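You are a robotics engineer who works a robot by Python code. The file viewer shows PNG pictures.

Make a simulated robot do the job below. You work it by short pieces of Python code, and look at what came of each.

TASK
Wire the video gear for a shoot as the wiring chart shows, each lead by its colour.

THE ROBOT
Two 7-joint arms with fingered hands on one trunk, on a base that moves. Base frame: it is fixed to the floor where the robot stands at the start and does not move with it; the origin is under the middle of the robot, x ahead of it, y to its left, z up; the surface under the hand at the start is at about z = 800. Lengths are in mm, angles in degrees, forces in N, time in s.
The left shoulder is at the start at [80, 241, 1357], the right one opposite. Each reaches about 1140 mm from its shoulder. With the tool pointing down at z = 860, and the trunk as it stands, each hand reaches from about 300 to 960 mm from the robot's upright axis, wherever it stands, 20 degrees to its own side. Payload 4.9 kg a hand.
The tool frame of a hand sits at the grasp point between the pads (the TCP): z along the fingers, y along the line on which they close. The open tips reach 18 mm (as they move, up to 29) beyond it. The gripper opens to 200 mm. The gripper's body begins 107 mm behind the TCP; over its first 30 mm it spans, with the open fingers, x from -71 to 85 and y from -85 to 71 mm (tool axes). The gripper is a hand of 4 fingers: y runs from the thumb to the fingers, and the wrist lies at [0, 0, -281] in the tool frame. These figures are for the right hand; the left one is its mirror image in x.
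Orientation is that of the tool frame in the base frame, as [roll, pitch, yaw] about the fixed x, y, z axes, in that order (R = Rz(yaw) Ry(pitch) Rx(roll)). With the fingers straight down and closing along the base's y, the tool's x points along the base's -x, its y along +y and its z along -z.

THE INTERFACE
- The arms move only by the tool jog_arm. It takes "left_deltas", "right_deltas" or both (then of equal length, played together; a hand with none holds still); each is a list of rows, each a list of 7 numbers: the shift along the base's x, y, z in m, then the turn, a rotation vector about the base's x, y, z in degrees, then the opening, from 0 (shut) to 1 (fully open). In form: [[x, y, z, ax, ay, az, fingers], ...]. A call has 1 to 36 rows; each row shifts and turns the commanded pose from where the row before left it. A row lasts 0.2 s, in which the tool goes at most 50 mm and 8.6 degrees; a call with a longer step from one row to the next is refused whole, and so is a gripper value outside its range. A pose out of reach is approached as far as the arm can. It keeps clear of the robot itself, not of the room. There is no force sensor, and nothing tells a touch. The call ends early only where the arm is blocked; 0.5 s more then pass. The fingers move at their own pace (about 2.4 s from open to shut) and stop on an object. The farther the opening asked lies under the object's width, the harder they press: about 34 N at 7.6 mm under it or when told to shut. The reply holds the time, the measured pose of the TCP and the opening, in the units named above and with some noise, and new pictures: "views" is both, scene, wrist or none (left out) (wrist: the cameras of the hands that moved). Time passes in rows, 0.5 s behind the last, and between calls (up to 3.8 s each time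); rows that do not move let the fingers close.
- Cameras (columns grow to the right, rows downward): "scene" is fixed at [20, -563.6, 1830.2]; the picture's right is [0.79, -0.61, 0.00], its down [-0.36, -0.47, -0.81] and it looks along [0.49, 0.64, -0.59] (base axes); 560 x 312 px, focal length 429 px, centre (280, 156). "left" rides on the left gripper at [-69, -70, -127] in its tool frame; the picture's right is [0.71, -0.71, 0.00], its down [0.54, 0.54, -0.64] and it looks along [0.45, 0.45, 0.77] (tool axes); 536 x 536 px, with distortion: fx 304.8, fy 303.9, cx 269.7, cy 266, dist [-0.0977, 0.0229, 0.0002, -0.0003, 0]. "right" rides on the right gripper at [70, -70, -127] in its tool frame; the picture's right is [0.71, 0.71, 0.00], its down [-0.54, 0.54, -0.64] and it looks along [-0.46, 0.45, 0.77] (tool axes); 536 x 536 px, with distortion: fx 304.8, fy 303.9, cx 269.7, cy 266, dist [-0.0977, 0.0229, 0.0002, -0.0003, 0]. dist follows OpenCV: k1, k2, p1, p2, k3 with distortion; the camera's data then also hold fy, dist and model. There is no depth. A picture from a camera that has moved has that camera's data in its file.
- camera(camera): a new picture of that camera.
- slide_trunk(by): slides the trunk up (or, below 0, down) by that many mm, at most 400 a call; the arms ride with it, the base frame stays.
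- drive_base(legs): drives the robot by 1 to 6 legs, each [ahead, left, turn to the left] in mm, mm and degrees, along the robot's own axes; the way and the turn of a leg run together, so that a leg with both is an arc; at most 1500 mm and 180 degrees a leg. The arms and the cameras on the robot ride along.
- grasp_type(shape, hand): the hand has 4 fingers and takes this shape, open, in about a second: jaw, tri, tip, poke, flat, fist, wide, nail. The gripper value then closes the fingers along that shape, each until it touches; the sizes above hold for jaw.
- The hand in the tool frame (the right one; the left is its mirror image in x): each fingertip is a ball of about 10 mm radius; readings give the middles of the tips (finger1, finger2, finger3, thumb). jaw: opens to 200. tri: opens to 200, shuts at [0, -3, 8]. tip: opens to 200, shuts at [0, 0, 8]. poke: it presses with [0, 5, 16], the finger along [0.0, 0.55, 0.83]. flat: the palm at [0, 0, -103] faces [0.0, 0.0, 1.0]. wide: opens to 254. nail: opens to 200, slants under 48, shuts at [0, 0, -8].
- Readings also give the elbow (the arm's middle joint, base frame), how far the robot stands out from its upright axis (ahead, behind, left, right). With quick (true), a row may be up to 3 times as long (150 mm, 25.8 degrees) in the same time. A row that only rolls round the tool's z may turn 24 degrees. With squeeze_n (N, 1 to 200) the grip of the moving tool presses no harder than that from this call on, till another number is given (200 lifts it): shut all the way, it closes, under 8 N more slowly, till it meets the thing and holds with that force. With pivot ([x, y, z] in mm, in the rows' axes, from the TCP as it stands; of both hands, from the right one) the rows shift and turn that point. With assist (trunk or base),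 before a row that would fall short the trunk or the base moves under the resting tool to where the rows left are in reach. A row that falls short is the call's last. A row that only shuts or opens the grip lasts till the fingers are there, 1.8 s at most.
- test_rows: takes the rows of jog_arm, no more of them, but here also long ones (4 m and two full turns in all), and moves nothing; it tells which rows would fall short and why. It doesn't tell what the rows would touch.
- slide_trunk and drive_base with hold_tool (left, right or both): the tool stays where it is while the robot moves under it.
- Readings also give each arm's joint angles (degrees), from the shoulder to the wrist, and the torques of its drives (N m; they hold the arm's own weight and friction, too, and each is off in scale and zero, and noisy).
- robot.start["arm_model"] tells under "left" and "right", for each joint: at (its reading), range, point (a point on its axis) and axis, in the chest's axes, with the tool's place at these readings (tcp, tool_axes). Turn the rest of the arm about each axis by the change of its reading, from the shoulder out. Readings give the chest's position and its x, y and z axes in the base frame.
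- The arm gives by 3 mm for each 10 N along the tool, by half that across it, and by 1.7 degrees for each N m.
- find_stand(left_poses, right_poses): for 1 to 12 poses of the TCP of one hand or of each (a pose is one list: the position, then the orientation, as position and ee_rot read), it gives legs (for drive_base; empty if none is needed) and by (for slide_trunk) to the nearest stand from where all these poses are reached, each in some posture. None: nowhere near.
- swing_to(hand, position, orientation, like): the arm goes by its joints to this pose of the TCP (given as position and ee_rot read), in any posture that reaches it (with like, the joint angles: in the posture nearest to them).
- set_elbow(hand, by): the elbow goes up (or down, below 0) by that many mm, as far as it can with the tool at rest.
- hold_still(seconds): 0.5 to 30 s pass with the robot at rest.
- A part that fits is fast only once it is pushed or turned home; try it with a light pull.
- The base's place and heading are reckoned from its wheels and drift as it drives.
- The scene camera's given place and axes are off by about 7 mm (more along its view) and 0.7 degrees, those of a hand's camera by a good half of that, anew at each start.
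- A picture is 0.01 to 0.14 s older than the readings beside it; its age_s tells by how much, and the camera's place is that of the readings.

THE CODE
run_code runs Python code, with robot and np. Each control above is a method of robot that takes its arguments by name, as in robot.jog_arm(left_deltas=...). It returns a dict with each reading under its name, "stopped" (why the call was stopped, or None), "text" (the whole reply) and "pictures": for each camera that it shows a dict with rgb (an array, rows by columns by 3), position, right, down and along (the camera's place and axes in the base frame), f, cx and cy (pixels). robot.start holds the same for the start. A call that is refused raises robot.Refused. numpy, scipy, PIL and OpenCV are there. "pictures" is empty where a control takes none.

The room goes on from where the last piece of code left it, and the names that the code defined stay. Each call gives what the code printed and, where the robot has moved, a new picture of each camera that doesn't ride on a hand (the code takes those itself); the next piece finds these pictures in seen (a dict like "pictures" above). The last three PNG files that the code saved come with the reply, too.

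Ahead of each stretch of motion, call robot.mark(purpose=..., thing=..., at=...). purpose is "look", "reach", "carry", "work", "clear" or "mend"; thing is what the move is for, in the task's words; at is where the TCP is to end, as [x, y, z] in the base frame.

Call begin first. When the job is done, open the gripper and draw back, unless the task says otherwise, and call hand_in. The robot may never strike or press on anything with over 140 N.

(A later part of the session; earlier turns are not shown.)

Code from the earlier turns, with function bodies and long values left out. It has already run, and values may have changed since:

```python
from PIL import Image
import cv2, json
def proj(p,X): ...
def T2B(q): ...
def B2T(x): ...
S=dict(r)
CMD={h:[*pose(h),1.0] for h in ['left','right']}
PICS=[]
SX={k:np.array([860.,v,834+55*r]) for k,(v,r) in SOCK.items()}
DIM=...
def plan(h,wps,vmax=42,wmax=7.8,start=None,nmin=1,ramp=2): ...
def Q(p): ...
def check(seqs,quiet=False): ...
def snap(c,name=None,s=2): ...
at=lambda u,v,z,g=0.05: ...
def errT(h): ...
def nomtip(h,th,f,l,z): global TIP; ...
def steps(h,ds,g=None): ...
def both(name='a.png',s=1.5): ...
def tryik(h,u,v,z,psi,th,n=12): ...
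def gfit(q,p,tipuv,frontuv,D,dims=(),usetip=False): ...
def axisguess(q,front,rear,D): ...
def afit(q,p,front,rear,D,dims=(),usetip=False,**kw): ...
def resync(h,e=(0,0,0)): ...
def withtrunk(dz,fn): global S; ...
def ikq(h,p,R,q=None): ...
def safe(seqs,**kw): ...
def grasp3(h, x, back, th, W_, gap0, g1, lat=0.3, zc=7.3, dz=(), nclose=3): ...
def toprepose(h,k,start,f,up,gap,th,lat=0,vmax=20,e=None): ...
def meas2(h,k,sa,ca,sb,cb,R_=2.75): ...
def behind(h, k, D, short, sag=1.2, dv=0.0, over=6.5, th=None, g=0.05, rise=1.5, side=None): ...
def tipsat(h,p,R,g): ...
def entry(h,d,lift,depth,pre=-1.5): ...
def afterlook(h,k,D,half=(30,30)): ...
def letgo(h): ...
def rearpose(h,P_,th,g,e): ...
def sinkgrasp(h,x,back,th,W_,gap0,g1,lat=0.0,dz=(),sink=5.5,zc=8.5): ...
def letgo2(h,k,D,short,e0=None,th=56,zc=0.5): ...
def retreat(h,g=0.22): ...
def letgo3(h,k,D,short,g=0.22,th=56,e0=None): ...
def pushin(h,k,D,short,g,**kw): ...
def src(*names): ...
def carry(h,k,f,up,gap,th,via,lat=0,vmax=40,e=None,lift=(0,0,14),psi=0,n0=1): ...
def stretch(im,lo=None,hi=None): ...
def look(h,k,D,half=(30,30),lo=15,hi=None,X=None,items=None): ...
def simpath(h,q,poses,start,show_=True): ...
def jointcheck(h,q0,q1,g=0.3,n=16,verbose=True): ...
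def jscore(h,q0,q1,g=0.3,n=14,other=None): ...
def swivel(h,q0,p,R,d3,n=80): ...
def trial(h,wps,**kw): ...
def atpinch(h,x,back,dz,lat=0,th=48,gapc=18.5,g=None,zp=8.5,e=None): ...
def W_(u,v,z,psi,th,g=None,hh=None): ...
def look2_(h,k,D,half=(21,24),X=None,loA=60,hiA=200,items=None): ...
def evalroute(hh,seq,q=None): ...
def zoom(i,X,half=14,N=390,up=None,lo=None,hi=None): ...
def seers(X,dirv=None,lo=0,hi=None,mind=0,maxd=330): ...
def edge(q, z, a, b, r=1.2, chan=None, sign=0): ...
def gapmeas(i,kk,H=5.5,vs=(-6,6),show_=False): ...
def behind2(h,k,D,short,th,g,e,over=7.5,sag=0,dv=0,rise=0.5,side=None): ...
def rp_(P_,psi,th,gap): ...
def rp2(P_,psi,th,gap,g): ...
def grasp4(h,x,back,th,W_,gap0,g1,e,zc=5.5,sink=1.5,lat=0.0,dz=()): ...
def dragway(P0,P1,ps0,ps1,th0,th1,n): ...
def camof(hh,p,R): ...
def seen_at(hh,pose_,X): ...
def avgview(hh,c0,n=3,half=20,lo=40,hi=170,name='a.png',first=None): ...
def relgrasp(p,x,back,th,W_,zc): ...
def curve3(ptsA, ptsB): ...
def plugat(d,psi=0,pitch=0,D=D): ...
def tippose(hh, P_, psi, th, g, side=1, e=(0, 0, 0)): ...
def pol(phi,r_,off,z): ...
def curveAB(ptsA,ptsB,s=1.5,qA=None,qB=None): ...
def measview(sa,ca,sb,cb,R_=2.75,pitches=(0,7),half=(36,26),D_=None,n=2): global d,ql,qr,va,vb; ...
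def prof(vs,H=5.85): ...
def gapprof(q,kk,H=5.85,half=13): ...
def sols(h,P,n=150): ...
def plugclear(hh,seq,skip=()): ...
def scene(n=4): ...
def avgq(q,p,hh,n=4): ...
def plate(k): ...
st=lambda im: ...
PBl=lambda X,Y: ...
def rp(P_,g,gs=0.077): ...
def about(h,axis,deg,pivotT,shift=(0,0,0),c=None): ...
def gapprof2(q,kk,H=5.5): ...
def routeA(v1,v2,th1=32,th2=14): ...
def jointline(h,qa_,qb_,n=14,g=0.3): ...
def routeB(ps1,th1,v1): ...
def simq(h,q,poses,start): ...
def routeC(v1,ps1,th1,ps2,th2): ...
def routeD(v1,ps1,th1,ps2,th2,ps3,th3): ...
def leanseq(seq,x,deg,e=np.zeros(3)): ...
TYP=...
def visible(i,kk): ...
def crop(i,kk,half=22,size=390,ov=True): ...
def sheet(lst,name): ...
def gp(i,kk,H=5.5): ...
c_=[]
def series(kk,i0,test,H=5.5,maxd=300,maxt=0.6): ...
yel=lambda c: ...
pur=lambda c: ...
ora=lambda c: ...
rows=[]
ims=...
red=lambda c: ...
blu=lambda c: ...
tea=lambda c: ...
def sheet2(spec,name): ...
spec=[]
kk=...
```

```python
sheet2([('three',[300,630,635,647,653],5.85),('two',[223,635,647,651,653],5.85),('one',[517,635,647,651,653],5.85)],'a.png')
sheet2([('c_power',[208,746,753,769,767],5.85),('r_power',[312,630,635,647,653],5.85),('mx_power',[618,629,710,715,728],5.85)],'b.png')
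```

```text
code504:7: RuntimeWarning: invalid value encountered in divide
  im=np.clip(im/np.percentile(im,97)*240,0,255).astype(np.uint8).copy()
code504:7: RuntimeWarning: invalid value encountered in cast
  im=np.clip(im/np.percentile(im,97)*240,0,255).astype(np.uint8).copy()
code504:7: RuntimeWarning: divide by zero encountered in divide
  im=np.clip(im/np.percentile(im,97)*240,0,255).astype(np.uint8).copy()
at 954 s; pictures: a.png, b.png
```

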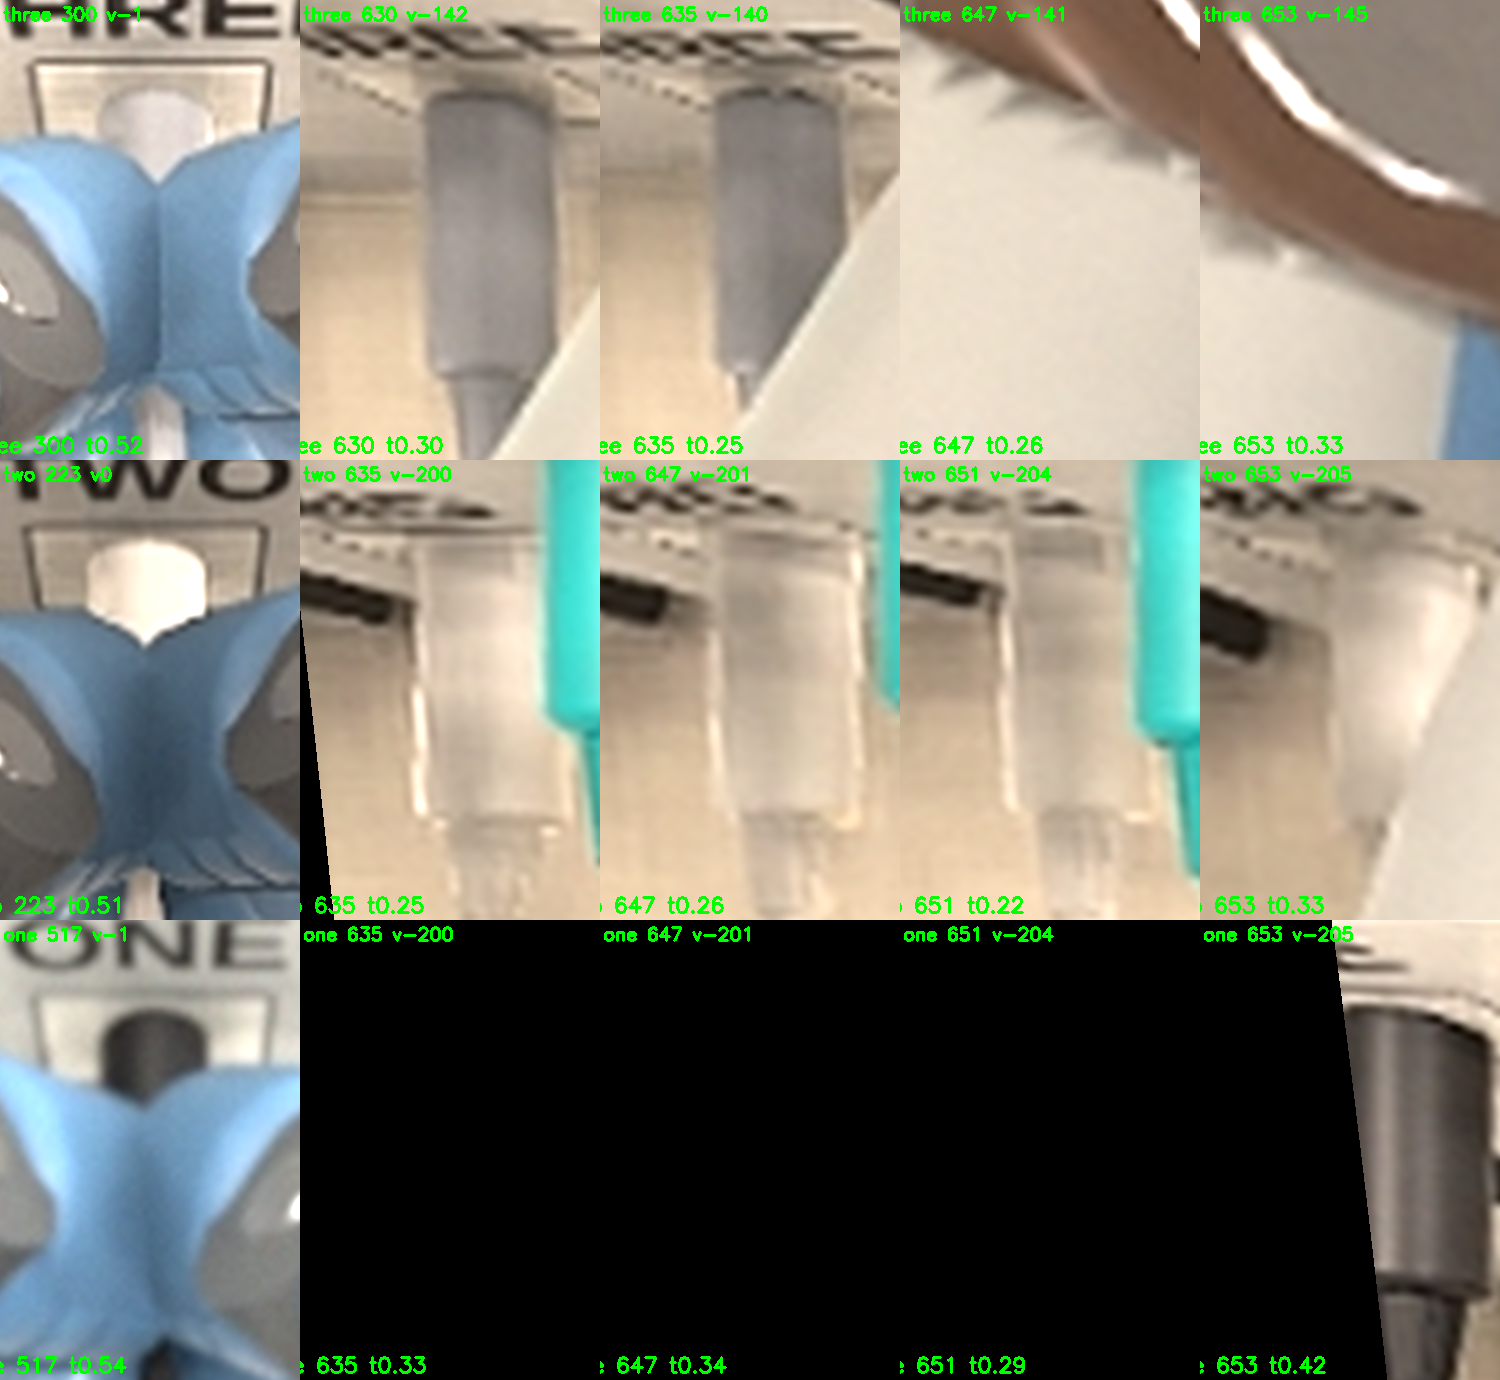

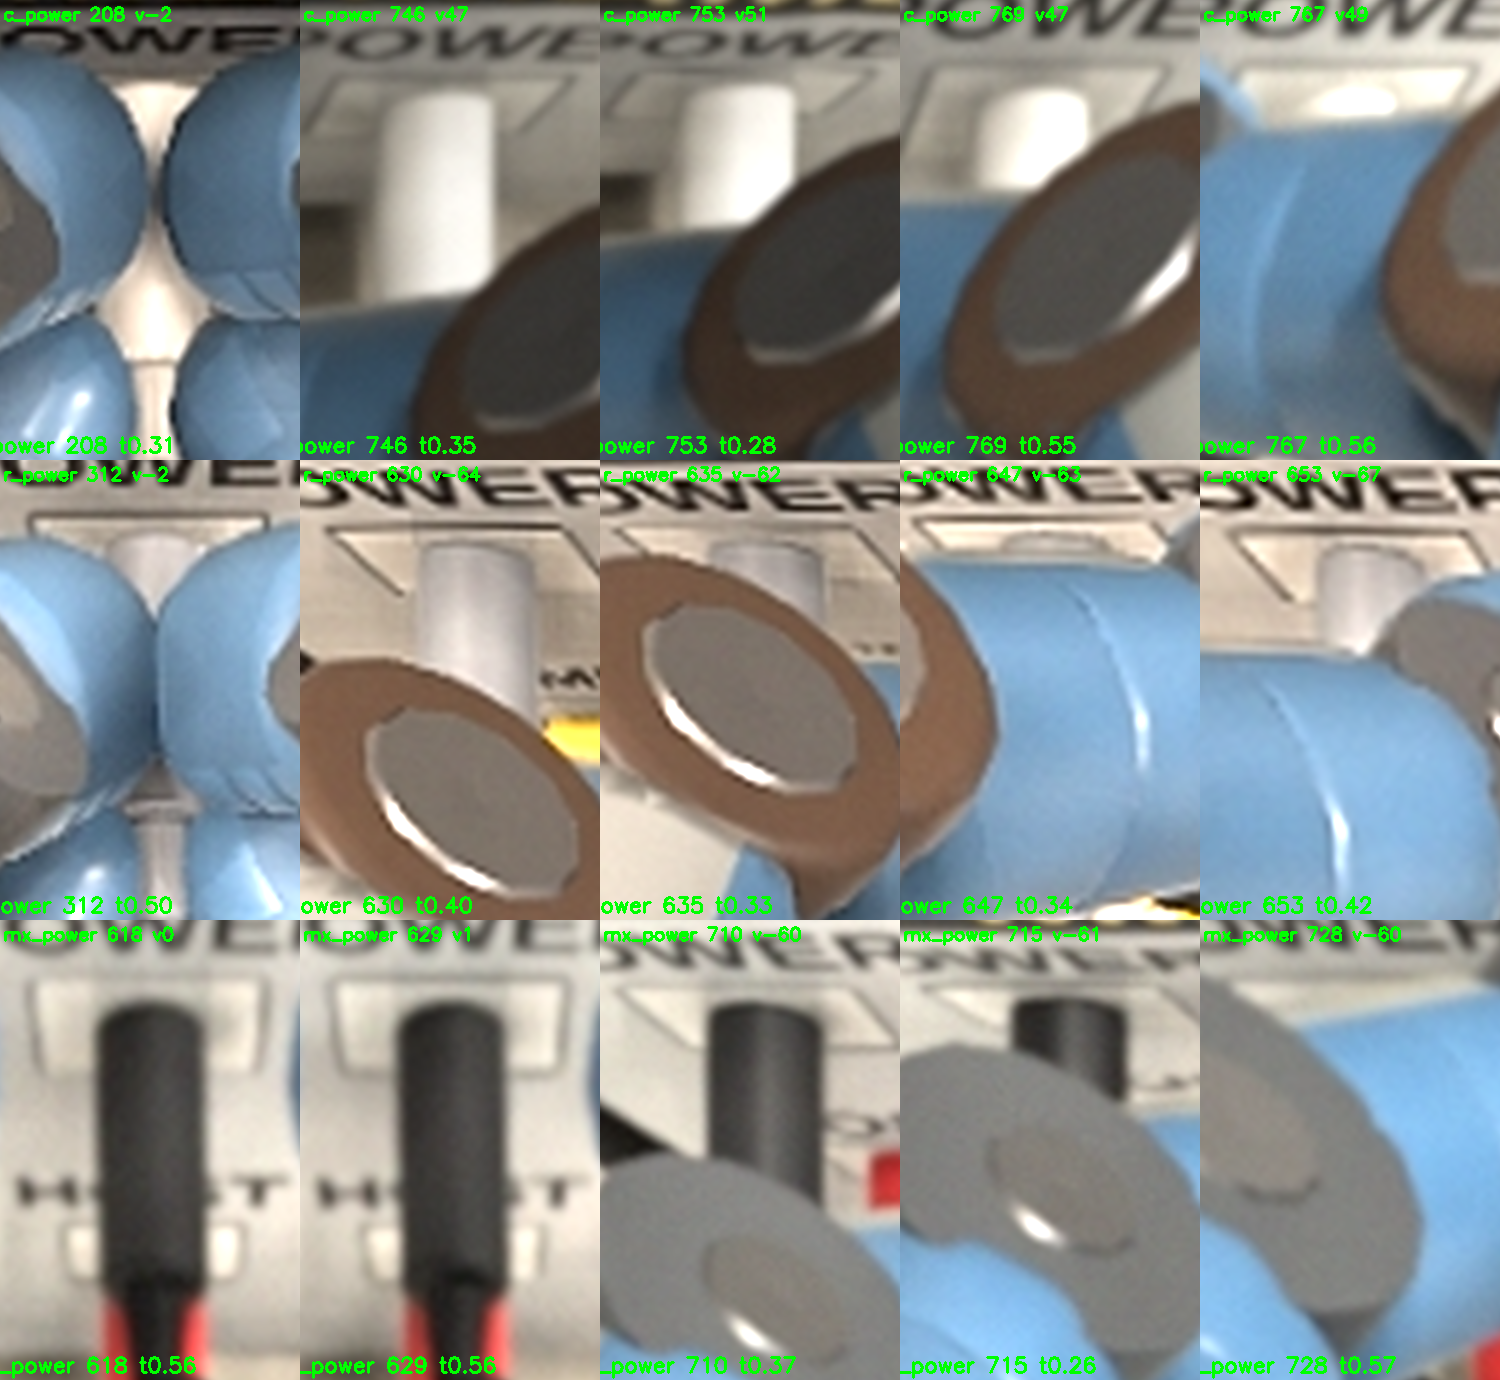

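```python
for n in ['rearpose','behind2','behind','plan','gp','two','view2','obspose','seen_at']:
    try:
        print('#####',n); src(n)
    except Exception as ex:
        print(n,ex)
print(len(PICS)); print(B2T(CMD['right'][0]),B2T(CMD['left'][0]))
```

```text
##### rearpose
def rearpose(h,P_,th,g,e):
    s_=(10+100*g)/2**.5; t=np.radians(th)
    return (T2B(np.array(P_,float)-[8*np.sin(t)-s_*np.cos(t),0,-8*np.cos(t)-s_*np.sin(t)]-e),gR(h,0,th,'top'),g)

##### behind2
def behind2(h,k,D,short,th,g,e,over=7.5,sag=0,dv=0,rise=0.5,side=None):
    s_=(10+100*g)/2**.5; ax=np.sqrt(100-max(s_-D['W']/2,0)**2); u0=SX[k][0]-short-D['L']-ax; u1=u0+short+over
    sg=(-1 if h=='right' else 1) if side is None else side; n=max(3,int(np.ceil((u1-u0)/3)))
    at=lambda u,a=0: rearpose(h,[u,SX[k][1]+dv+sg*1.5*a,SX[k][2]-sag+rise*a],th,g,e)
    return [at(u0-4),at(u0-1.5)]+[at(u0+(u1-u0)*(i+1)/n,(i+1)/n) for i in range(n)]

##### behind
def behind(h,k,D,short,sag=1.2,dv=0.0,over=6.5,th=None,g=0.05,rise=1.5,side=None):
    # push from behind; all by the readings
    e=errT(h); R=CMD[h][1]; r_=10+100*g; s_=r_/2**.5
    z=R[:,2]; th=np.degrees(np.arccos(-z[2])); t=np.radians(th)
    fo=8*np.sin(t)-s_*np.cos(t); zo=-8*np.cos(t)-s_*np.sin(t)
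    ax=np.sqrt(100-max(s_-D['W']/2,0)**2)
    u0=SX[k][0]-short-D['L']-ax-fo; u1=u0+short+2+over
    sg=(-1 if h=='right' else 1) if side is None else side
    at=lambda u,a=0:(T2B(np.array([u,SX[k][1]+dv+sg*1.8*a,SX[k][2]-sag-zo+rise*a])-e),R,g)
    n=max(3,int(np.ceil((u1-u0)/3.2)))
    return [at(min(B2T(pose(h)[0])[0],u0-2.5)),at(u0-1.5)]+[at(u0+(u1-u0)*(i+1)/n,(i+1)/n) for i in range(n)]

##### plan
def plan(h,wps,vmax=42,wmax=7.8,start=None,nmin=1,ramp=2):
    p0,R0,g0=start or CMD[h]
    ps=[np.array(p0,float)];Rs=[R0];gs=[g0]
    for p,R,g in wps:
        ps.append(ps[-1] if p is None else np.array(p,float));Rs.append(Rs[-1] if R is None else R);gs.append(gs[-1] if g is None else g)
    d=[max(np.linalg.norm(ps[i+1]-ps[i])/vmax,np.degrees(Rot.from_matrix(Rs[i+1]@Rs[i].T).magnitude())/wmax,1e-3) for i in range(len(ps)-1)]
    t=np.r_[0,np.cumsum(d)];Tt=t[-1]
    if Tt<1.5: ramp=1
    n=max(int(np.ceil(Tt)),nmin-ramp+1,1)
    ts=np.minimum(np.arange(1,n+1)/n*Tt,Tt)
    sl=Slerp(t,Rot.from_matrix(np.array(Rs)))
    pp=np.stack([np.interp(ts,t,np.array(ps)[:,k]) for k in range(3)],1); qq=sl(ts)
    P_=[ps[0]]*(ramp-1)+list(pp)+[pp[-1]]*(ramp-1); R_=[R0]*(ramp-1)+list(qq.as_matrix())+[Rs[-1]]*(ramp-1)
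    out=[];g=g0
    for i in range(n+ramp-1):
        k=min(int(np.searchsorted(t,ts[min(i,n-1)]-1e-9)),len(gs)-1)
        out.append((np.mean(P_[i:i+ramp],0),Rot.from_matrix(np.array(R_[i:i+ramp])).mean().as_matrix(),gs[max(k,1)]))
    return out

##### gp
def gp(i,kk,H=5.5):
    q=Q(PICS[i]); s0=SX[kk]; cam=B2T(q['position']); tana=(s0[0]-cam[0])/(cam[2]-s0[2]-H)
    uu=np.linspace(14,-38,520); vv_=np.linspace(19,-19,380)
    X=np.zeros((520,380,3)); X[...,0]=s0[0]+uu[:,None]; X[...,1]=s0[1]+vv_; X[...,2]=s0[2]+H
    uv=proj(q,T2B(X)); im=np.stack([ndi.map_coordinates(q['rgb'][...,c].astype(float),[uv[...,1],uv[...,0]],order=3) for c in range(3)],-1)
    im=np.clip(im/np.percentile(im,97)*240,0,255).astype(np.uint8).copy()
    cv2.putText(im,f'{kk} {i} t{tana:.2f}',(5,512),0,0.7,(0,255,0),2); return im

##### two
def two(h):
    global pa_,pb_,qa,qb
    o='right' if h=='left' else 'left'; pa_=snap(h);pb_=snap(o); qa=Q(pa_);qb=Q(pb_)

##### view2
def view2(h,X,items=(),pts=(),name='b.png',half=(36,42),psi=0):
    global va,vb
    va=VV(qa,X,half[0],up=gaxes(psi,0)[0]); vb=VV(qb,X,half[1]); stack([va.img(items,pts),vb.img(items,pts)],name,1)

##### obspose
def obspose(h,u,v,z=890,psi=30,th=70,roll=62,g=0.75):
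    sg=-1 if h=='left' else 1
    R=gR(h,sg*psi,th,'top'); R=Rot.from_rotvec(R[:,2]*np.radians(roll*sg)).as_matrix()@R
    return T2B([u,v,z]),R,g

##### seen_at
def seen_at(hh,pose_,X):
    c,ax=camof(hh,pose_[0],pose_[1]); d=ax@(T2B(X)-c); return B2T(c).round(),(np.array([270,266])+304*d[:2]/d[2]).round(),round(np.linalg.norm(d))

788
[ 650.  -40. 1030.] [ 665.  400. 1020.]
at 954 s; pictures: none, as the robot has not moved
```

```python
q_=Q(PICS[787]); im=Image.fromarray(q_['rgb']).resize((1340,1340),Image.BICUBIC); im.save('a.png')
print(B2T(q_['position']))
for kk in ['three','r_camera','r_data']: print(kk,proj(q_,T2B(SX[kk]))*2.5)
```

```text
[ 601.54798598  -52.4617215  1187.60769293]
three [504.43162404 353.84299318]
r_camera [645.98479943 368.76062057]
r_data [764.60451251 382.75573975]
at 954 s; pictures: a.png
```

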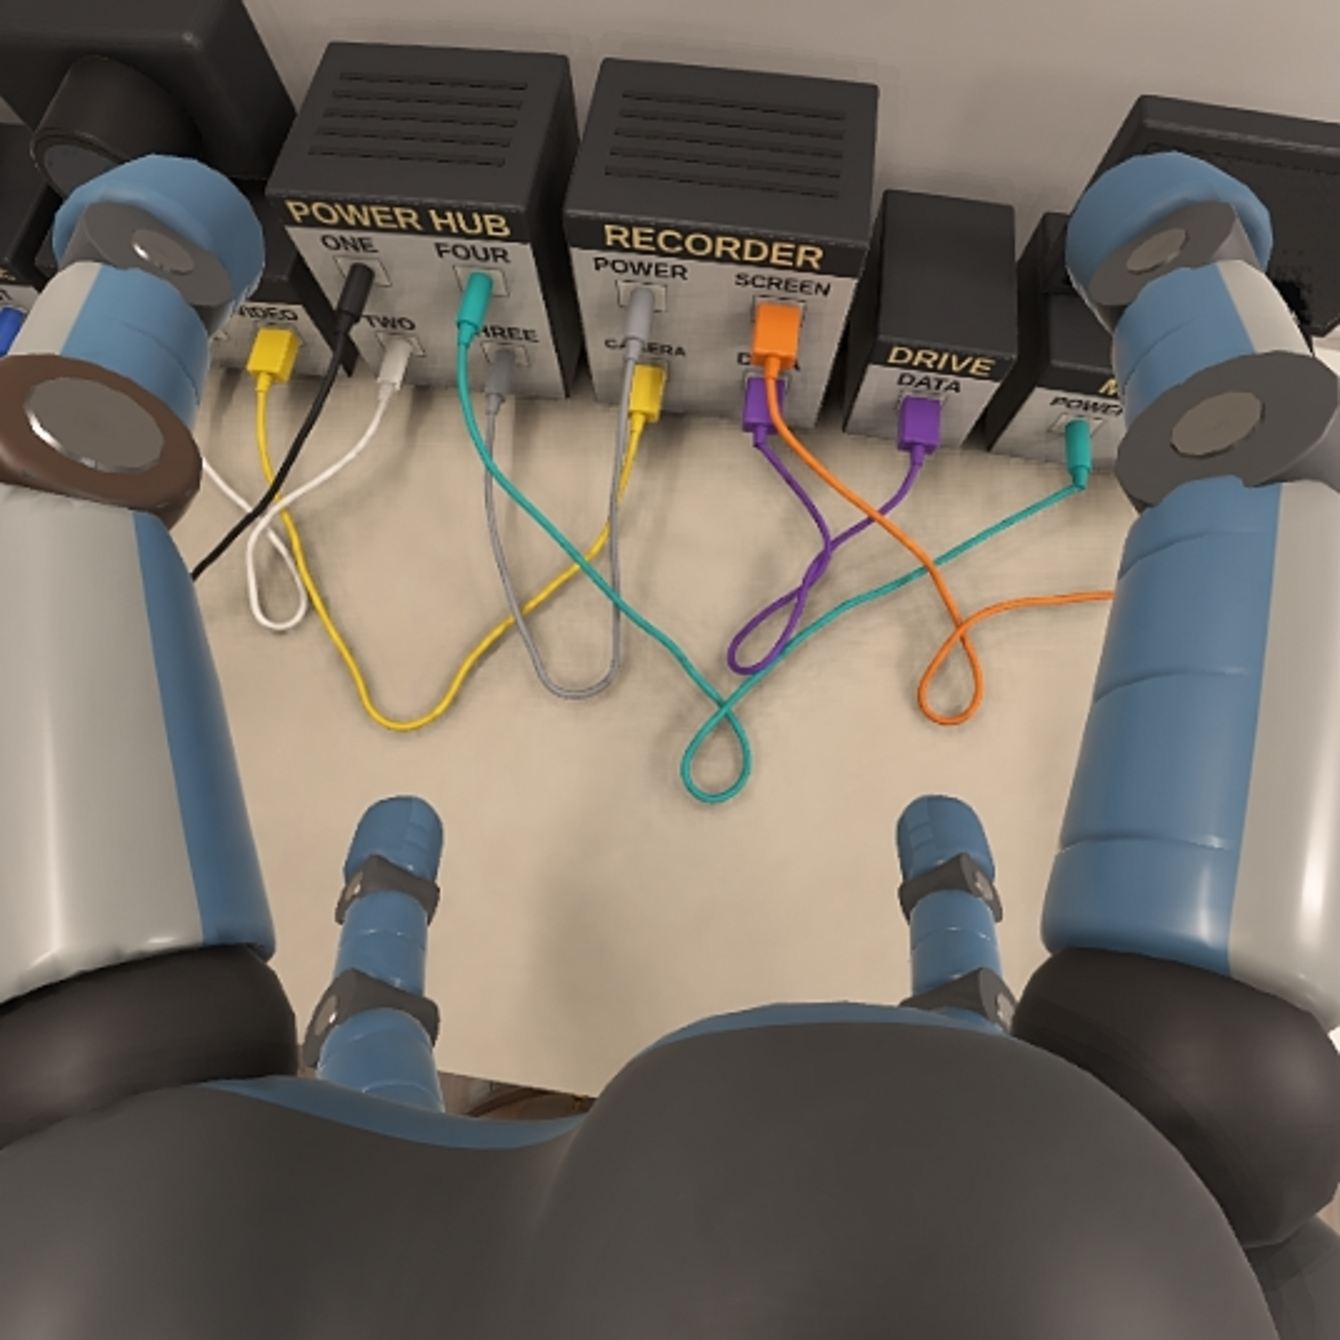

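```python
X0=T2B([790,0,860])
for i in range(600,788):
    p=PICS[i]
    try:
        q=Q(p); uv=proj(q,X0); c=B2T(q['position'])
    except Exception as ex:
        continue
    d=(X0-np.array(q['position']))@np.array(q['along'])
    if d>0 and 30<uv[0]<506 and 30<uv[1]<506 and p['rgb'].shape[0]>400: print(i,c.round(),uv.round(),end=' | ')
print()
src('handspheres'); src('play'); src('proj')
```

```text
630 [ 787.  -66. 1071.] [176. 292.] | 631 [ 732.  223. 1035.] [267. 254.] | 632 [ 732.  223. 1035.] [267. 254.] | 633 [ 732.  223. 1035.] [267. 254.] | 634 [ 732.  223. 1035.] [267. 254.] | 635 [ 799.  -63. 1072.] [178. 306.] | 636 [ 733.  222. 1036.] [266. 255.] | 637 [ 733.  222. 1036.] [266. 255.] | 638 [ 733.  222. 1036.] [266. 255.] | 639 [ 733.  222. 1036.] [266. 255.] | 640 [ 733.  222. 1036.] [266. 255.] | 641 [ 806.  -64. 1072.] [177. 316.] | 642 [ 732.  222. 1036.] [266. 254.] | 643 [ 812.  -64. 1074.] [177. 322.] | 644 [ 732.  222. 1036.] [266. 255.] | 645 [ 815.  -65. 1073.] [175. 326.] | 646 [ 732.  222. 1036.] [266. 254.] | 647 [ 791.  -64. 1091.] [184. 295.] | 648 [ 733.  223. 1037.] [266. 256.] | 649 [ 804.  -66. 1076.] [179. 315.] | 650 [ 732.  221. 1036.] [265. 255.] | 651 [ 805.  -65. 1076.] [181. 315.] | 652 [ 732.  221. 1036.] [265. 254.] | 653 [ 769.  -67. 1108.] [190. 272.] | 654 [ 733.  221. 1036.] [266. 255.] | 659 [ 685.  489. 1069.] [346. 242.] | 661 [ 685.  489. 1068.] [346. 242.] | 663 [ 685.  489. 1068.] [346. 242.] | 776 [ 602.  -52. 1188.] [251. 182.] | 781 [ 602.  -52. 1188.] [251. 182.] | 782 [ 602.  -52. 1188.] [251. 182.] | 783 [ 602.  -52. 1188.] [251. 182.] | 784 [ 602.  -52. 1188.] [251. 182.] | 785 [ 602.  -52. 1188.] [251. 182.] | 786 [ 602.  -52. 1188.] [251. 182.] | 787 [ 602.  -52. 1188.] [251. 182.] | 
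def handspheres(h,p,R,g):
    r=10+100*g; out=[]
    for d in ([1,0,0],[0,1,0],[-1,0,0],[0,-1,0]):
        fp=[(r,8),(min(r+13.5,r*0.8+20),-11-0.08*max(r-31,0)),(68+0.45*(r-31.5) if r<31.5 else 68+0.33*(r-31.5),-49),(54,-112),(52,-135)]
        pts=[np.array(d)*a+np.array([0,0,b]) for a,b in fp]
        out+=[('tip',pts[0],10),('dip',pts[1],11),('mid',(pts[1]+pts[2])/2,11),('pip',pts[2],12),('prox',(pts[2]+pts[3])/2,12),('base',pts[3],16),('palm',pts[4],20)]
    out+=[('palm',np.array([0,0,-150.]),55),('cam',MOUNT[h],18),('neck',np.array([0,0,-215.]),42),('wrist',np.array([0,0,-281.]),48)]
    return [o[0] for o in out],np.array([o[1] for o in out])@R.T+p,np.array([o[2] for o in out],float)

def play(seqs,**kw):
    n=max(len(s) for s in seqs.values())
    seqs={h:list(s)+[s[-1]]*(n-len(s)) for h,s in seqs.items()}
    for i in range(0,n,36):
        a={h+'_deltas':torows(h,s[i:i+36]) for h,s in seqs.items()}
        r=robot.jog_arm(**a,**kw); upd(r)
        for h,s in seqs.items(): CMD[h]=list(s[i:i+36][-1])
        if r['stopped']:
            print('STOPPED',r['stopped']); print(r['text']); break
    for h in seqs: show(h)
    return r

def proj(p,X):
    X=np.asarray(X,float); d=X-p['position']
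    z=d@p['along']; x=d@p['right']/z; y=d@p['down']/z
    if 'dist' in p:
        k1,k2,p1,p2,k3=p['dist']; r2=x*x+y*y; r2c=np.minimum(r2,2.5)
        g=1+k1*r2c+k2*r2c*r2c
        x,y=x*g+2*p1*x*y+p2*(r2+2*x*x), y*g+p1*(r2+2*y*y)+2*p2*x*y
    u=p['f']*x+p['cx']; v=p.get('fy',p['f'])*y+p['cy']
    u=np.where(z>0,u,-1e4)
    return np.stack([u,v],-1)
at 954 s; pictures: none, as the robot has not moved
```

```python
Image.fromarray(Q(PICS[654])['rgb']).resize((1340,1340),Image.BICUBIC).save('a.png')
Image.fromarray(Q(PICS[663])['rgb'][130:400,200:470]).resize((1080,1080),Image.BICUBIC).save('b.png')
```

```text
at 954 s; pictures: a.png, b.png
```

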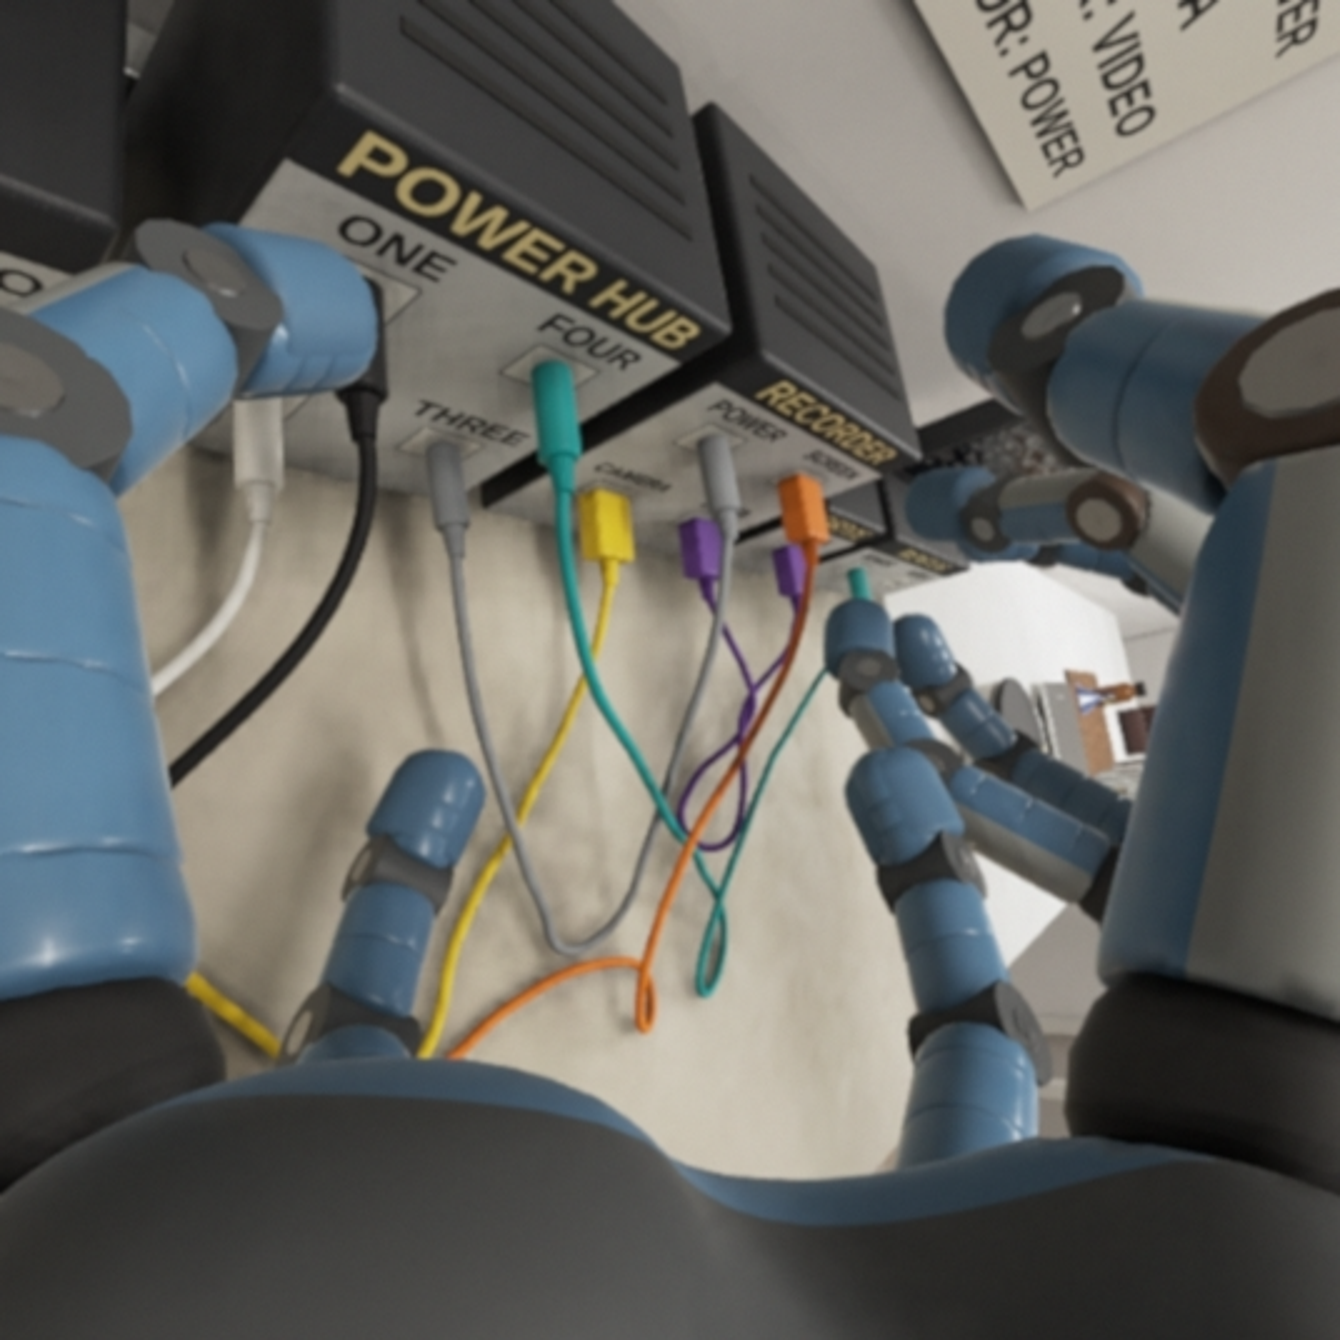

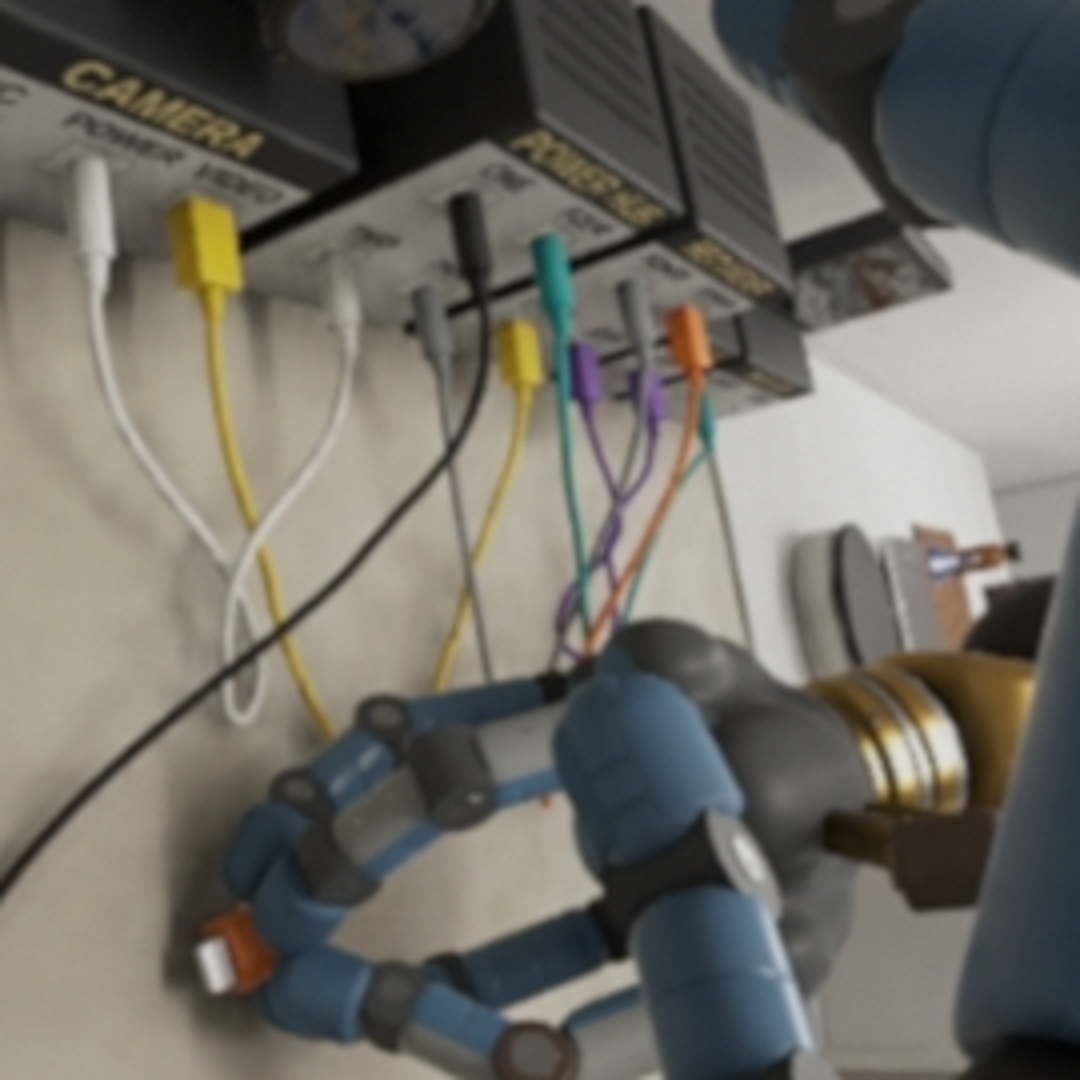

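```python
def rayT(q,px):
    p=q; uv=np.array(px,float)
    K=np.array([[p['f'],0,p['cx']],[0,p.get('fy',p['f']),p['cy']],[0,0,1]])
    xy=cv2.undistortPoints(uv.reshape(-1,1,2),K,np.array(p['dist'],float)).reshape(-1,2)
    d=xy[:,:1]*np.array(p['right'])+xy[:,1:]*np.array(p['down'])+np.array(p['along'])
    return np.array(p['position']),d/np.linalg.norm(d,axis=1,keepdims=True)
def dens(P,n=200):
    P=np.array(P,float); t=np.r_[0,np.cumsum(np.linalg.norm(np.diff(P,axis=0),axis=1))]; tt=np.linspace(0,t[-1],n)
    return np.stack([np.interp(tt,t,P[:,j]) for j in range(P.shape[1])],1)
def tricord(i,A,j,B):
    qi,qj=Q(PICS[i]),Q(PICS[j]); o,d=rayT(qi,(np.array(A)+.5)/2.5-.5); Bd=(dens(B,400)+.5)/2.5-.5; out=[]
    for dd in d:
        X=o+dd*np.arange(150,520,.5)[:,None]; X=X[(B2T(X)[:,2]>798)&(B2T(X)[:,2]<905)]
        e_=np.linalg.norm(proj(qj,X)[:,None]-Bd[None],axis=2).min(1); out.append(np.r_[B2T(X[e_.argmin()]),e_.min()])
    return np.array(out)
grey=tricord(787,[(634,362),(627,400),(620,470),(615,540),(617,600),(617,660)],654,[(728,520),(728,540),(722,610),(708,680),(685,745),(660,830),(635,890),(605,935),(572,950)])
teal=tricord(787,[(465,345),(466,400),(485,455),(530,510),(580,560),(620,605),(675,645)],654,[(565,470),(565,490),(567,570),(582,650),(610,720),(650,785),(685,840),(715,890)])
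print(grey.round(1)); print(teal.round(1))
# orange: assume the same droop as the teal along its arc
o,d=rayT(Q(PICS[787]),(np.array([(772,380),(778,420),(815,465),(870,510),(930,565),(962,630)])+.5)/2.5-.5)
for zs in ([894,884,862,835,815,805],[894,888,872,850,825,808]):
    print(np.array([B2T(o+dd*(z-o[2])/dd[2]) for dd,z in zip(d,zs)]).round())
```

```text
[[819.1  -0.5 894.8   0.2]
 [801.8   0.1 890.    0.2]
 [772.7  -0.6 877.5   0.2]
 [746.   -1.3 859.1   0.1]
 [722.5  -4.7 841.8   0.2]
 [698.1  -7.2 821.8   0.2]]
[[818.4  78.7 895.2   0.3]
 [793.8  74.3 887.9   0.1]
 [771.   62.  879.9   0.2]
 [752.   39.3 867.4   0.1]
 [735.3  14.  855.1   0.1]
 [718.4  -7.3 846.9   0.1]
 [707.8 -35.1 828.9   0.1]]
[[ 819.  -64.  894.]
 [ 805.  -69.  884.]
 [ 797.  -90.  862.]
 [ 792. -124.  835.]
 [ 775. -162.  815.]
 [ 745. -184.  805.]]
[[ 819.  -64.  894.]
 [ 802.  -69.  888.]
 [ 791.  -89.  872.]
 [ 784. -121.  850.]
 [ 771. -159.  825.]
 [ 744. -183.  808.]]
at 954 s; pictures: none, as the robot has not moved
```

```python
def densehand(hh,p,R,g):
    r=10+100*g; P_=[];RR=[];NM=[]
    for fi,d in enumerate(([1,0,0],[0,1,0],[-1,0,0],[0,-1,0])):
        fp=[(r,8),(min(r+13.5,r*0.8+20),-11-0.08*max(r-31,0)),(68+0.45*(r-31.5) if r<31.5 else 68+0.33*(r-31.5),-49),(54,-112),(52,-135)]
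        pts=[np.array(d)*a+np.array([0,0,b]) for a,b in fp]; rad=[10,11,12,14,20]
        for j in range(4):
            for a in np.linspace(0,1,8,endpoint=False):
                P_.append(pts[j]*(1-a)+pts[j+1]*a); RR.append(rad[j]*(1-a)+rad[j+1]*a); NM.append(f'f{fi}:{j+a:.1f}')
    P_.append(np.array([0,0,-150.]));RR.append(55);NM.append('palm')
    return NM,B2T(np.array(P_)@R.T+p),np.array(RR)
orA=np.array([[829,-62.4,895],[819,-64,894],[805,-69,884],[797,-90,862],[792,-124,835],[775,-162,815]],float)
orB=np.array([[829,-62.4,895],[819,-64,894],[802,-69,888],[791,-89,872],[784,-121,850],[771,-159,825]],float)
CORD={'orA':dens(orA,80),'orB':dens(orB,80),'grey':dens(np.r_[[[828,1.5,895]],grey[:,:3]+[0,1,0]],80),'teal':dens(np.r_[[[828,79.7,895]],teal[:,:3]],80)}
def cordclear(hh,seq,sub=3,verbose=False,keys=None):
    best={}; prev=CMD[hh] if keys is None else seq[0]
    for i,(p,R,g) in enumerate(seq):
        row={}
        for a in np.linspace(0,1,sub+1)[1:]:
            nm,X,r_=densehand(hh,prev[0]*(1-a)+p*a,R,prev[2]*(1-a)+g*a)
            for kk,C in CORD.items():
                d_=np.linalg.norm(X[:,None]-C[None],axis=2).min(1)-r_-2; j=d_.argmin()
                if kk not in row or d_[j]<row[kk][0]: row[kk]=(round(d_[j],1),nm[j],i)
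            for kk in ('r_screen','r_power','four','one'):
                Dk=DIM[TYP.get(kk,'barrel')]; Y=X-SX[kk]; du=np.maximum(np.maximum(-Dk['L']-Y[:,0],Y[:,0]),0)
                if Dk['H']: dl=np.hypot(np.maximum(abs(Y[:,1])-Dk['W']/2,0),np.maximum(abs(Y[:,2])-Dk['H']/2,0))
                else: dl=np.maximum(np.hypot(Y[:,1],Y[:,2])-Dk['W']/2,0)
                d_=np.hypot(du,dl)-r_; j=d_.argmin()
                if kk not in row or d_[j]<row[kk][0]: row[kk]=(round(d_[j],1),nm[j],i)
            d_=855.5-X[:,0]-r_; d_=np.where(X[:,2]<950,d_,99); j=d_.argmin()
            if 'face' not in row or d_[j]<row['face'][0]: row['face']=(round(d_[j],1),nm[j],i)
        if verbose: print(i,B2T(p).round(),round(g,2),{a:b[:2] for a,b in row.items() if b[0]<14})
        for a,b in row.items():
            if a not in best or b[0]<best[a][0]: best[a]=b
        prev=(p,R,g)
    return {a:b for a,b in best.items() if b[0]<25}
h='right';k='r_data';D=DIM['usb'];e=np.array([-0.7,0.1,0.2]); v0=SX[k][1]
A=rearpose(h,[748,v0,885],56,0.33,e); B_=rearpose(h,[768,v0,849],56,0.33,e); C_=rearpose(h,[790,v0,846],56,0.3,e)
s1=plan(h,[A,B_,C_])
s2=[rearpose(h,[802,v0,844],56,0.2,e),rearpose(h,[810,v0,842],56,0.12,e)]+behind2(h,k,D,0.7,56,0.09,e,over=7,sag=1.0,rise=1.2)
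print(cordclear(h,s1+s2,verbose=True)); print(check({h:s1+s2})); print(plugclear(h,s1+s2,skip=(k,)))
```

```text
0 [ 663.  -43. 1017.] 0.33 {}
1 [688. -48. 990.] 0.33 {}
2 [713. -53. 963.] 0.33 {}
3 [738. -58. 936.] 0.33 {}
4 [761. -62. 908.] 0.33 {}
5 [786. -63. 883.] 0.3 {'orA': (np.float64(8.5), 'f1:0.0'), 'orB': (np.float64(5.9), 'f1:0.0'), 'grey': (np.float64(7.1), 'f2:1.5'), 'teal': (np.float64(8.1), 'f2:1.9')}
6 [800. -63. 874.] 0.3 {'orA': (np.float64(1.2), 'f1:0.0'), 'orB': (np.float64(5.1), 'f1:0.0'), 'grey': (np.float64(0.0), 'f2:1.9'), 'teal': (np.float64(3.3), 'f2:2.0'), 'r_screen': (np.float64(9.8), 'f3:0.0')}
7 [808. -63. 866.] 0.2 {'orA': (np.float64(1.4), 'f1:0.2'), 'orB': (np.float64(5.9), 'f1:0.8'), 'grey': (np.float64(-1.2), 'f2:2.0'), 'teal': (np.float64(4.4), 'f2:2.0'), 'r_screen': (np.float64(5.6), 'f3:0.1')}
8 [813. -63. 859.] 0.12 {'orA': (np.float64(2.4), 'f1:0.8'), 'orB': (np.float64(7.0), 'f1:1.1'), 'grey': (np.float64(1.1), 'f2:2.0'), 'teal': (np.float64(8.0), 'f2:2.2'), 'r_screen': (np.float64(6.1), 'f3:0.2')}
9 [817. -63. 855.] 0.09 {'orA': (np.float64(4.0), 'f1:1.0'), 'orB': (np.float64(8.7), 'f1:1.2'), 'grey': (np.float64(3.4), 'f2:2.1'), 'teal': (np.float64(9.2), 'f2:2.4'), 'r_screen': (np.float64(7.2), 'f3:0.8')}
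10 [820. -63. 855.] 0.09 {'orA': (np.float64(3.8), 'f1:1.2'), 'orB': (np.float64(8.7), 'f1:1.4'), 'grey': (np.float64(4.2), 'f2:2.2'), 'teal': (np.float64(9.8), 'f2:2.4'), 'r_screen': (np.float64(6.6), 'f3:1.0'), 'face': (np.float64(11.8), 'f3:0.0')}
11 [824. -63. 855.] 0.09 {'orA': (np.float64(1.5), 'f1:1.2'), 'orB': (np.float64(6.5), 'f1:1.5'), 'grey': (np.float64(4.7), 'f2:2.2'), 'teal': (np.float64(11.7), 'f2:2.5'), 'r_screen': (np.float64(4.9), 'f3:1.0'), 'face': (np.float64(7.8), 'f0:0.0')}
12 [826. -64. 855.] 0.09 {'orA': (np.float64(0.2), 'f1:1.4'), 'orB': (np.float64(5.2), 'f1:1.6'), 'grey': (np.float64(5.8), 'f2:2.2'), 'teal': (np.float64(13.9), 'f2:2.5'), 'r_screen': (np.float64(4.1), 'f3:1.0'), 'face': (np.float64(5.2), 'f3:0.0')}
13 [829. -64. 856.] 0.09 {'orA': (np.float64(-1.6), 'f1:1.4'), 'orB': (np.float64(3.5), 'f1:1.6'), 'grey': (np.float64(6.7), 'f2:2.2'), 'r_screen': (np.float64(3.5), 'f3:1.0'), 'face': (np.float64(2.6), 'f0:0.0')}
{'orA': (np.float64(-1.6), 'f1:1.4', 13), 'orB': (np.float64(3.5), 'f1:1.6', 13), 'grey': (np.float64(-1.2), 'f2:2.0', 7), 'teal': (np.float64(3.3), 'f2:2.0', 6), 'r_screen': (np.float64(3.5), 'f3:1.0', 13), 'r_power': (np.float64(14.9), 'f3:1.6', 13), 'face': (np.float64(2.6), 'f0:0.0', 13)}
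check 14 rows ikerr 0.2 {'wall': (647.6, ('right', 'pip', 0)), 'back': (142.1, ('right', 'tip', 13)), 'table': (28.4, ('right', 'tip', 9)), 'dev': (2.6, ('right', 'rec', 'tip', 13)), 'arms': (148.6, ('upper', 'wrist', 0))} {'right': [11.0, 87.0, -124.0, 93.0, 18.0, -60.0, -112.0]}
{'wall': (647.6, ('right', 'pip', 0)), 'back': (142.1, ('right', 'tip', 13)), 'table': (28.4, ('right', 'tip', 9)), 'dev': (2.6, ('right', 'rec', 'tip', 13)), 'arms': (148.6, ('upper', 'wrist', 0))}
(np.float64(4.7), 'dip', 'r_screen', 13)
at 954 s; pictures: none, as the robot has not moved
```

```python
A=rearpose(h,[748,v0-4,885],56,0.28,e); B_=rearpose(h,[768,v0-4,849],56,0.28,e)
s1=plan(h,[A,B_],vmax=36)
print(cordclear(h,s1,verbose=True))
robot.mark(purpose='mend',thing='purple lead, recorder DATA plug',at=[float(x) for x in rearpose(h,[820,v0,840],56,0.09,e)[0]])
r=safe({h:s1},squeeze_n=200)
p1=snap(h); i1=len(PICS)-1; print(i1,S['right_fingertips'],S.get('right_gripper'),errT(h))
Image.fromarray(Q(p1)['rgb']).resize((1340,1340),Image.BICUBIC).save('a.png')
```

```text
0 [ 661.  -43. 1018.] 0.28 {}
1 [684. -48. 993.] 0.28 {}
2 [706. -54. 968.] 0.28 {}
3 [728. -59. 943.] 0.28 {}
4 [750. -64. 918.] 0.28 {}
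5 [769. -67. 890.] 0.28 {}
6 [777. -67. 876.] 0.28 {'orA': (np.float64(12.4), 'f0:0.0'), 'orB': (np.float64(7.7), 'f0:0.0'), 'grey': (np.float64(9.8), 'f2:1.6'), 'teal': (np.float64(4.0), 'f2:1.8')}
{'orA': (np.float64(12.4), 'f0:0.0', 6), 'orB': (np.float64(7.7), 'f0:0.0', 6), 'grey': (np.float64(9.8), 'f2:1.6', 6), 'teal': (np.float64(4.0), 'f2:1.8', 6), 'r_screen': (np.float64(23.5), 'f3:0.0', 6)}
7 rows {}
right T [778.4 -68.2 875.8] err [ 1.3 -1.6  0.3] rerr [-0.05 -0.35  0.19] gap 102.8 q [14.8, 89.6, -123.9, 104.8, 16.1, -67.6, -109.9] elbowT [ 460. -405. 1263.] t 955.8 stop None
788 [[56.2, 0.1, 7.4], [0.4, 56.1, 7.7], [-55.0, 0.4, 8.0], [0.1, -66.9, 8.4]] None [ 1.26002506 -1.64857453  0.25016937]
at 956 s; pictures: scene, a.png
```

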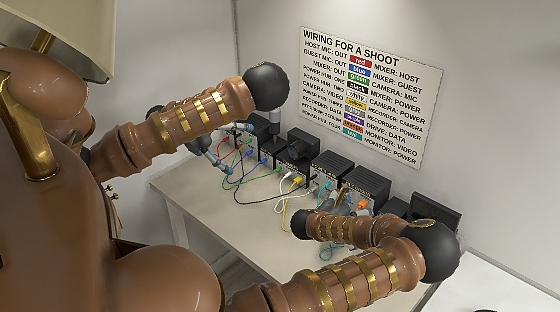

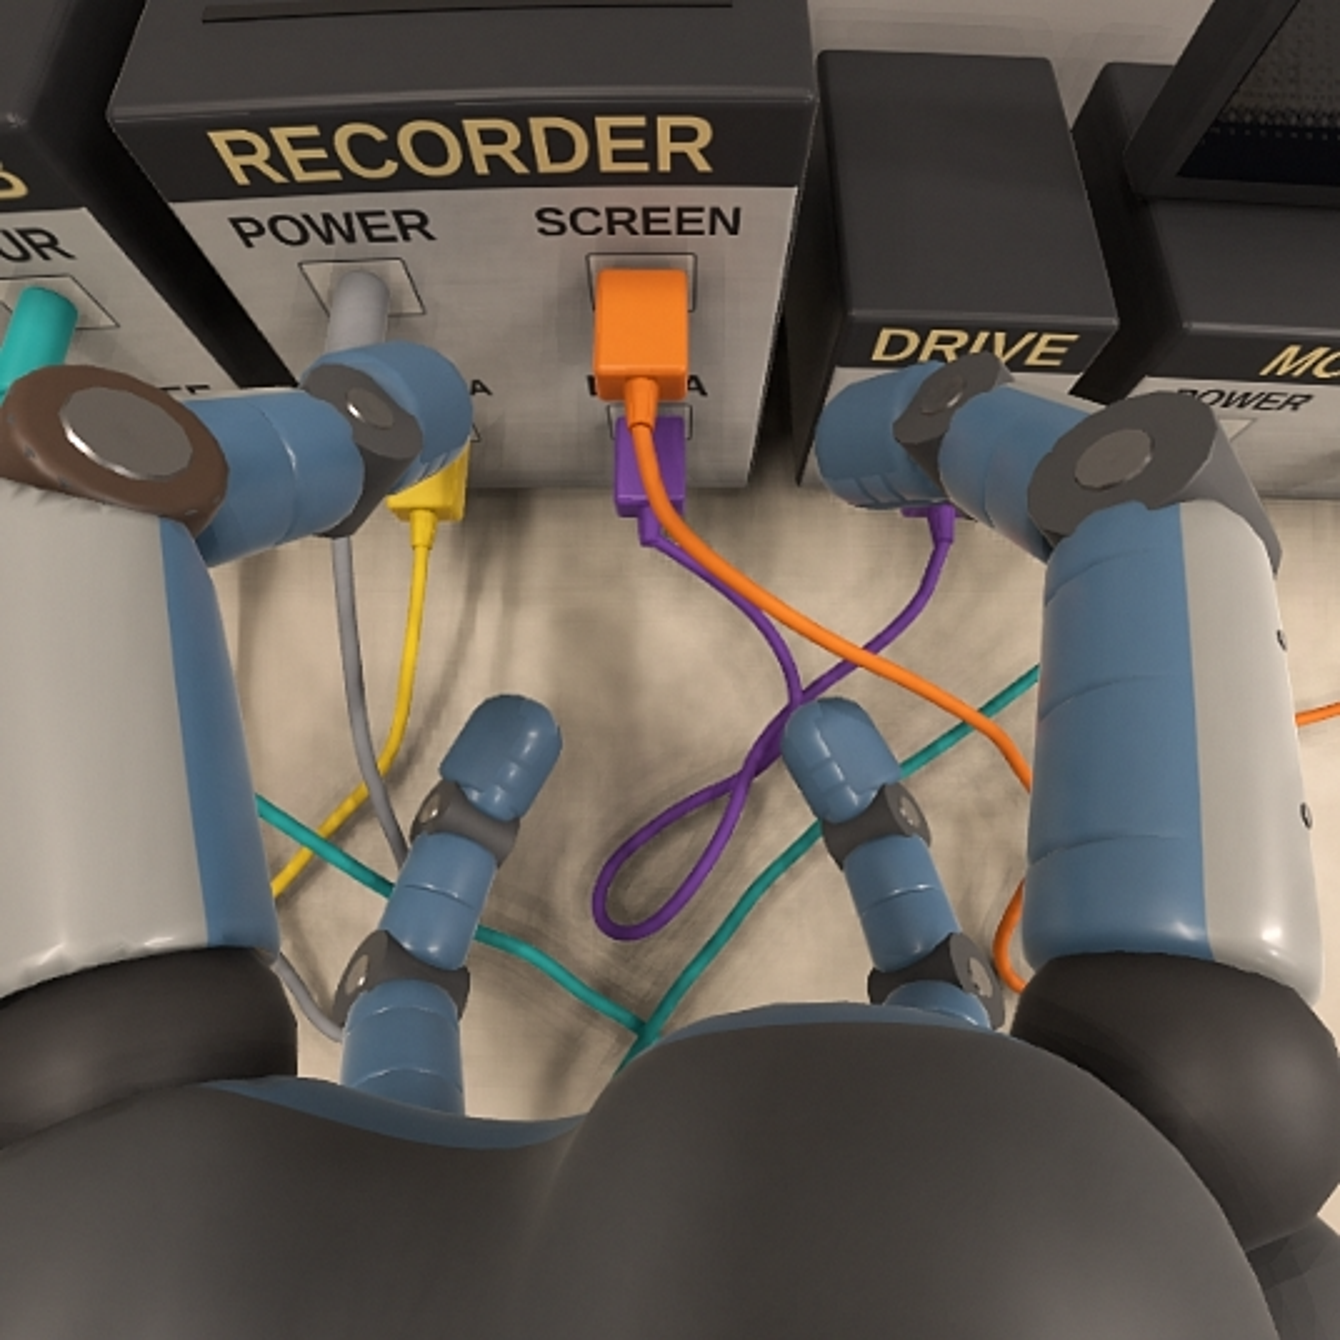

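```python
p1=snap(h); i1=len(PICS)-1; print(i1,S['right_fingertips'],errT(h))
qq=avgq(Q(p1),p1,h,4)
Image.fromarray(qq['rgb']).resize((1340,1340),Image.BICUBIC).save('a.png')
sheet2([('r_data',[i1],5.5)],'b.png')
ims=[gp(i1,kk,H) for kk,H in (('r_data',5.5),('r_screen',5.5),('drive',5.5),('r_power',5.85))]
Image.fromarray(np.hstack(ims)).save('b.png')
```

```text
789 [[56.2, 0.1, 7.4], [0.4, 56.1, 7.7], [-55.0, 0.4, 8.0], [0.1, -66.9, 8.4]] [ 1.26002506 -1.64857453  0.25016937]
at 957 s; pictures: a.png, b.png
```

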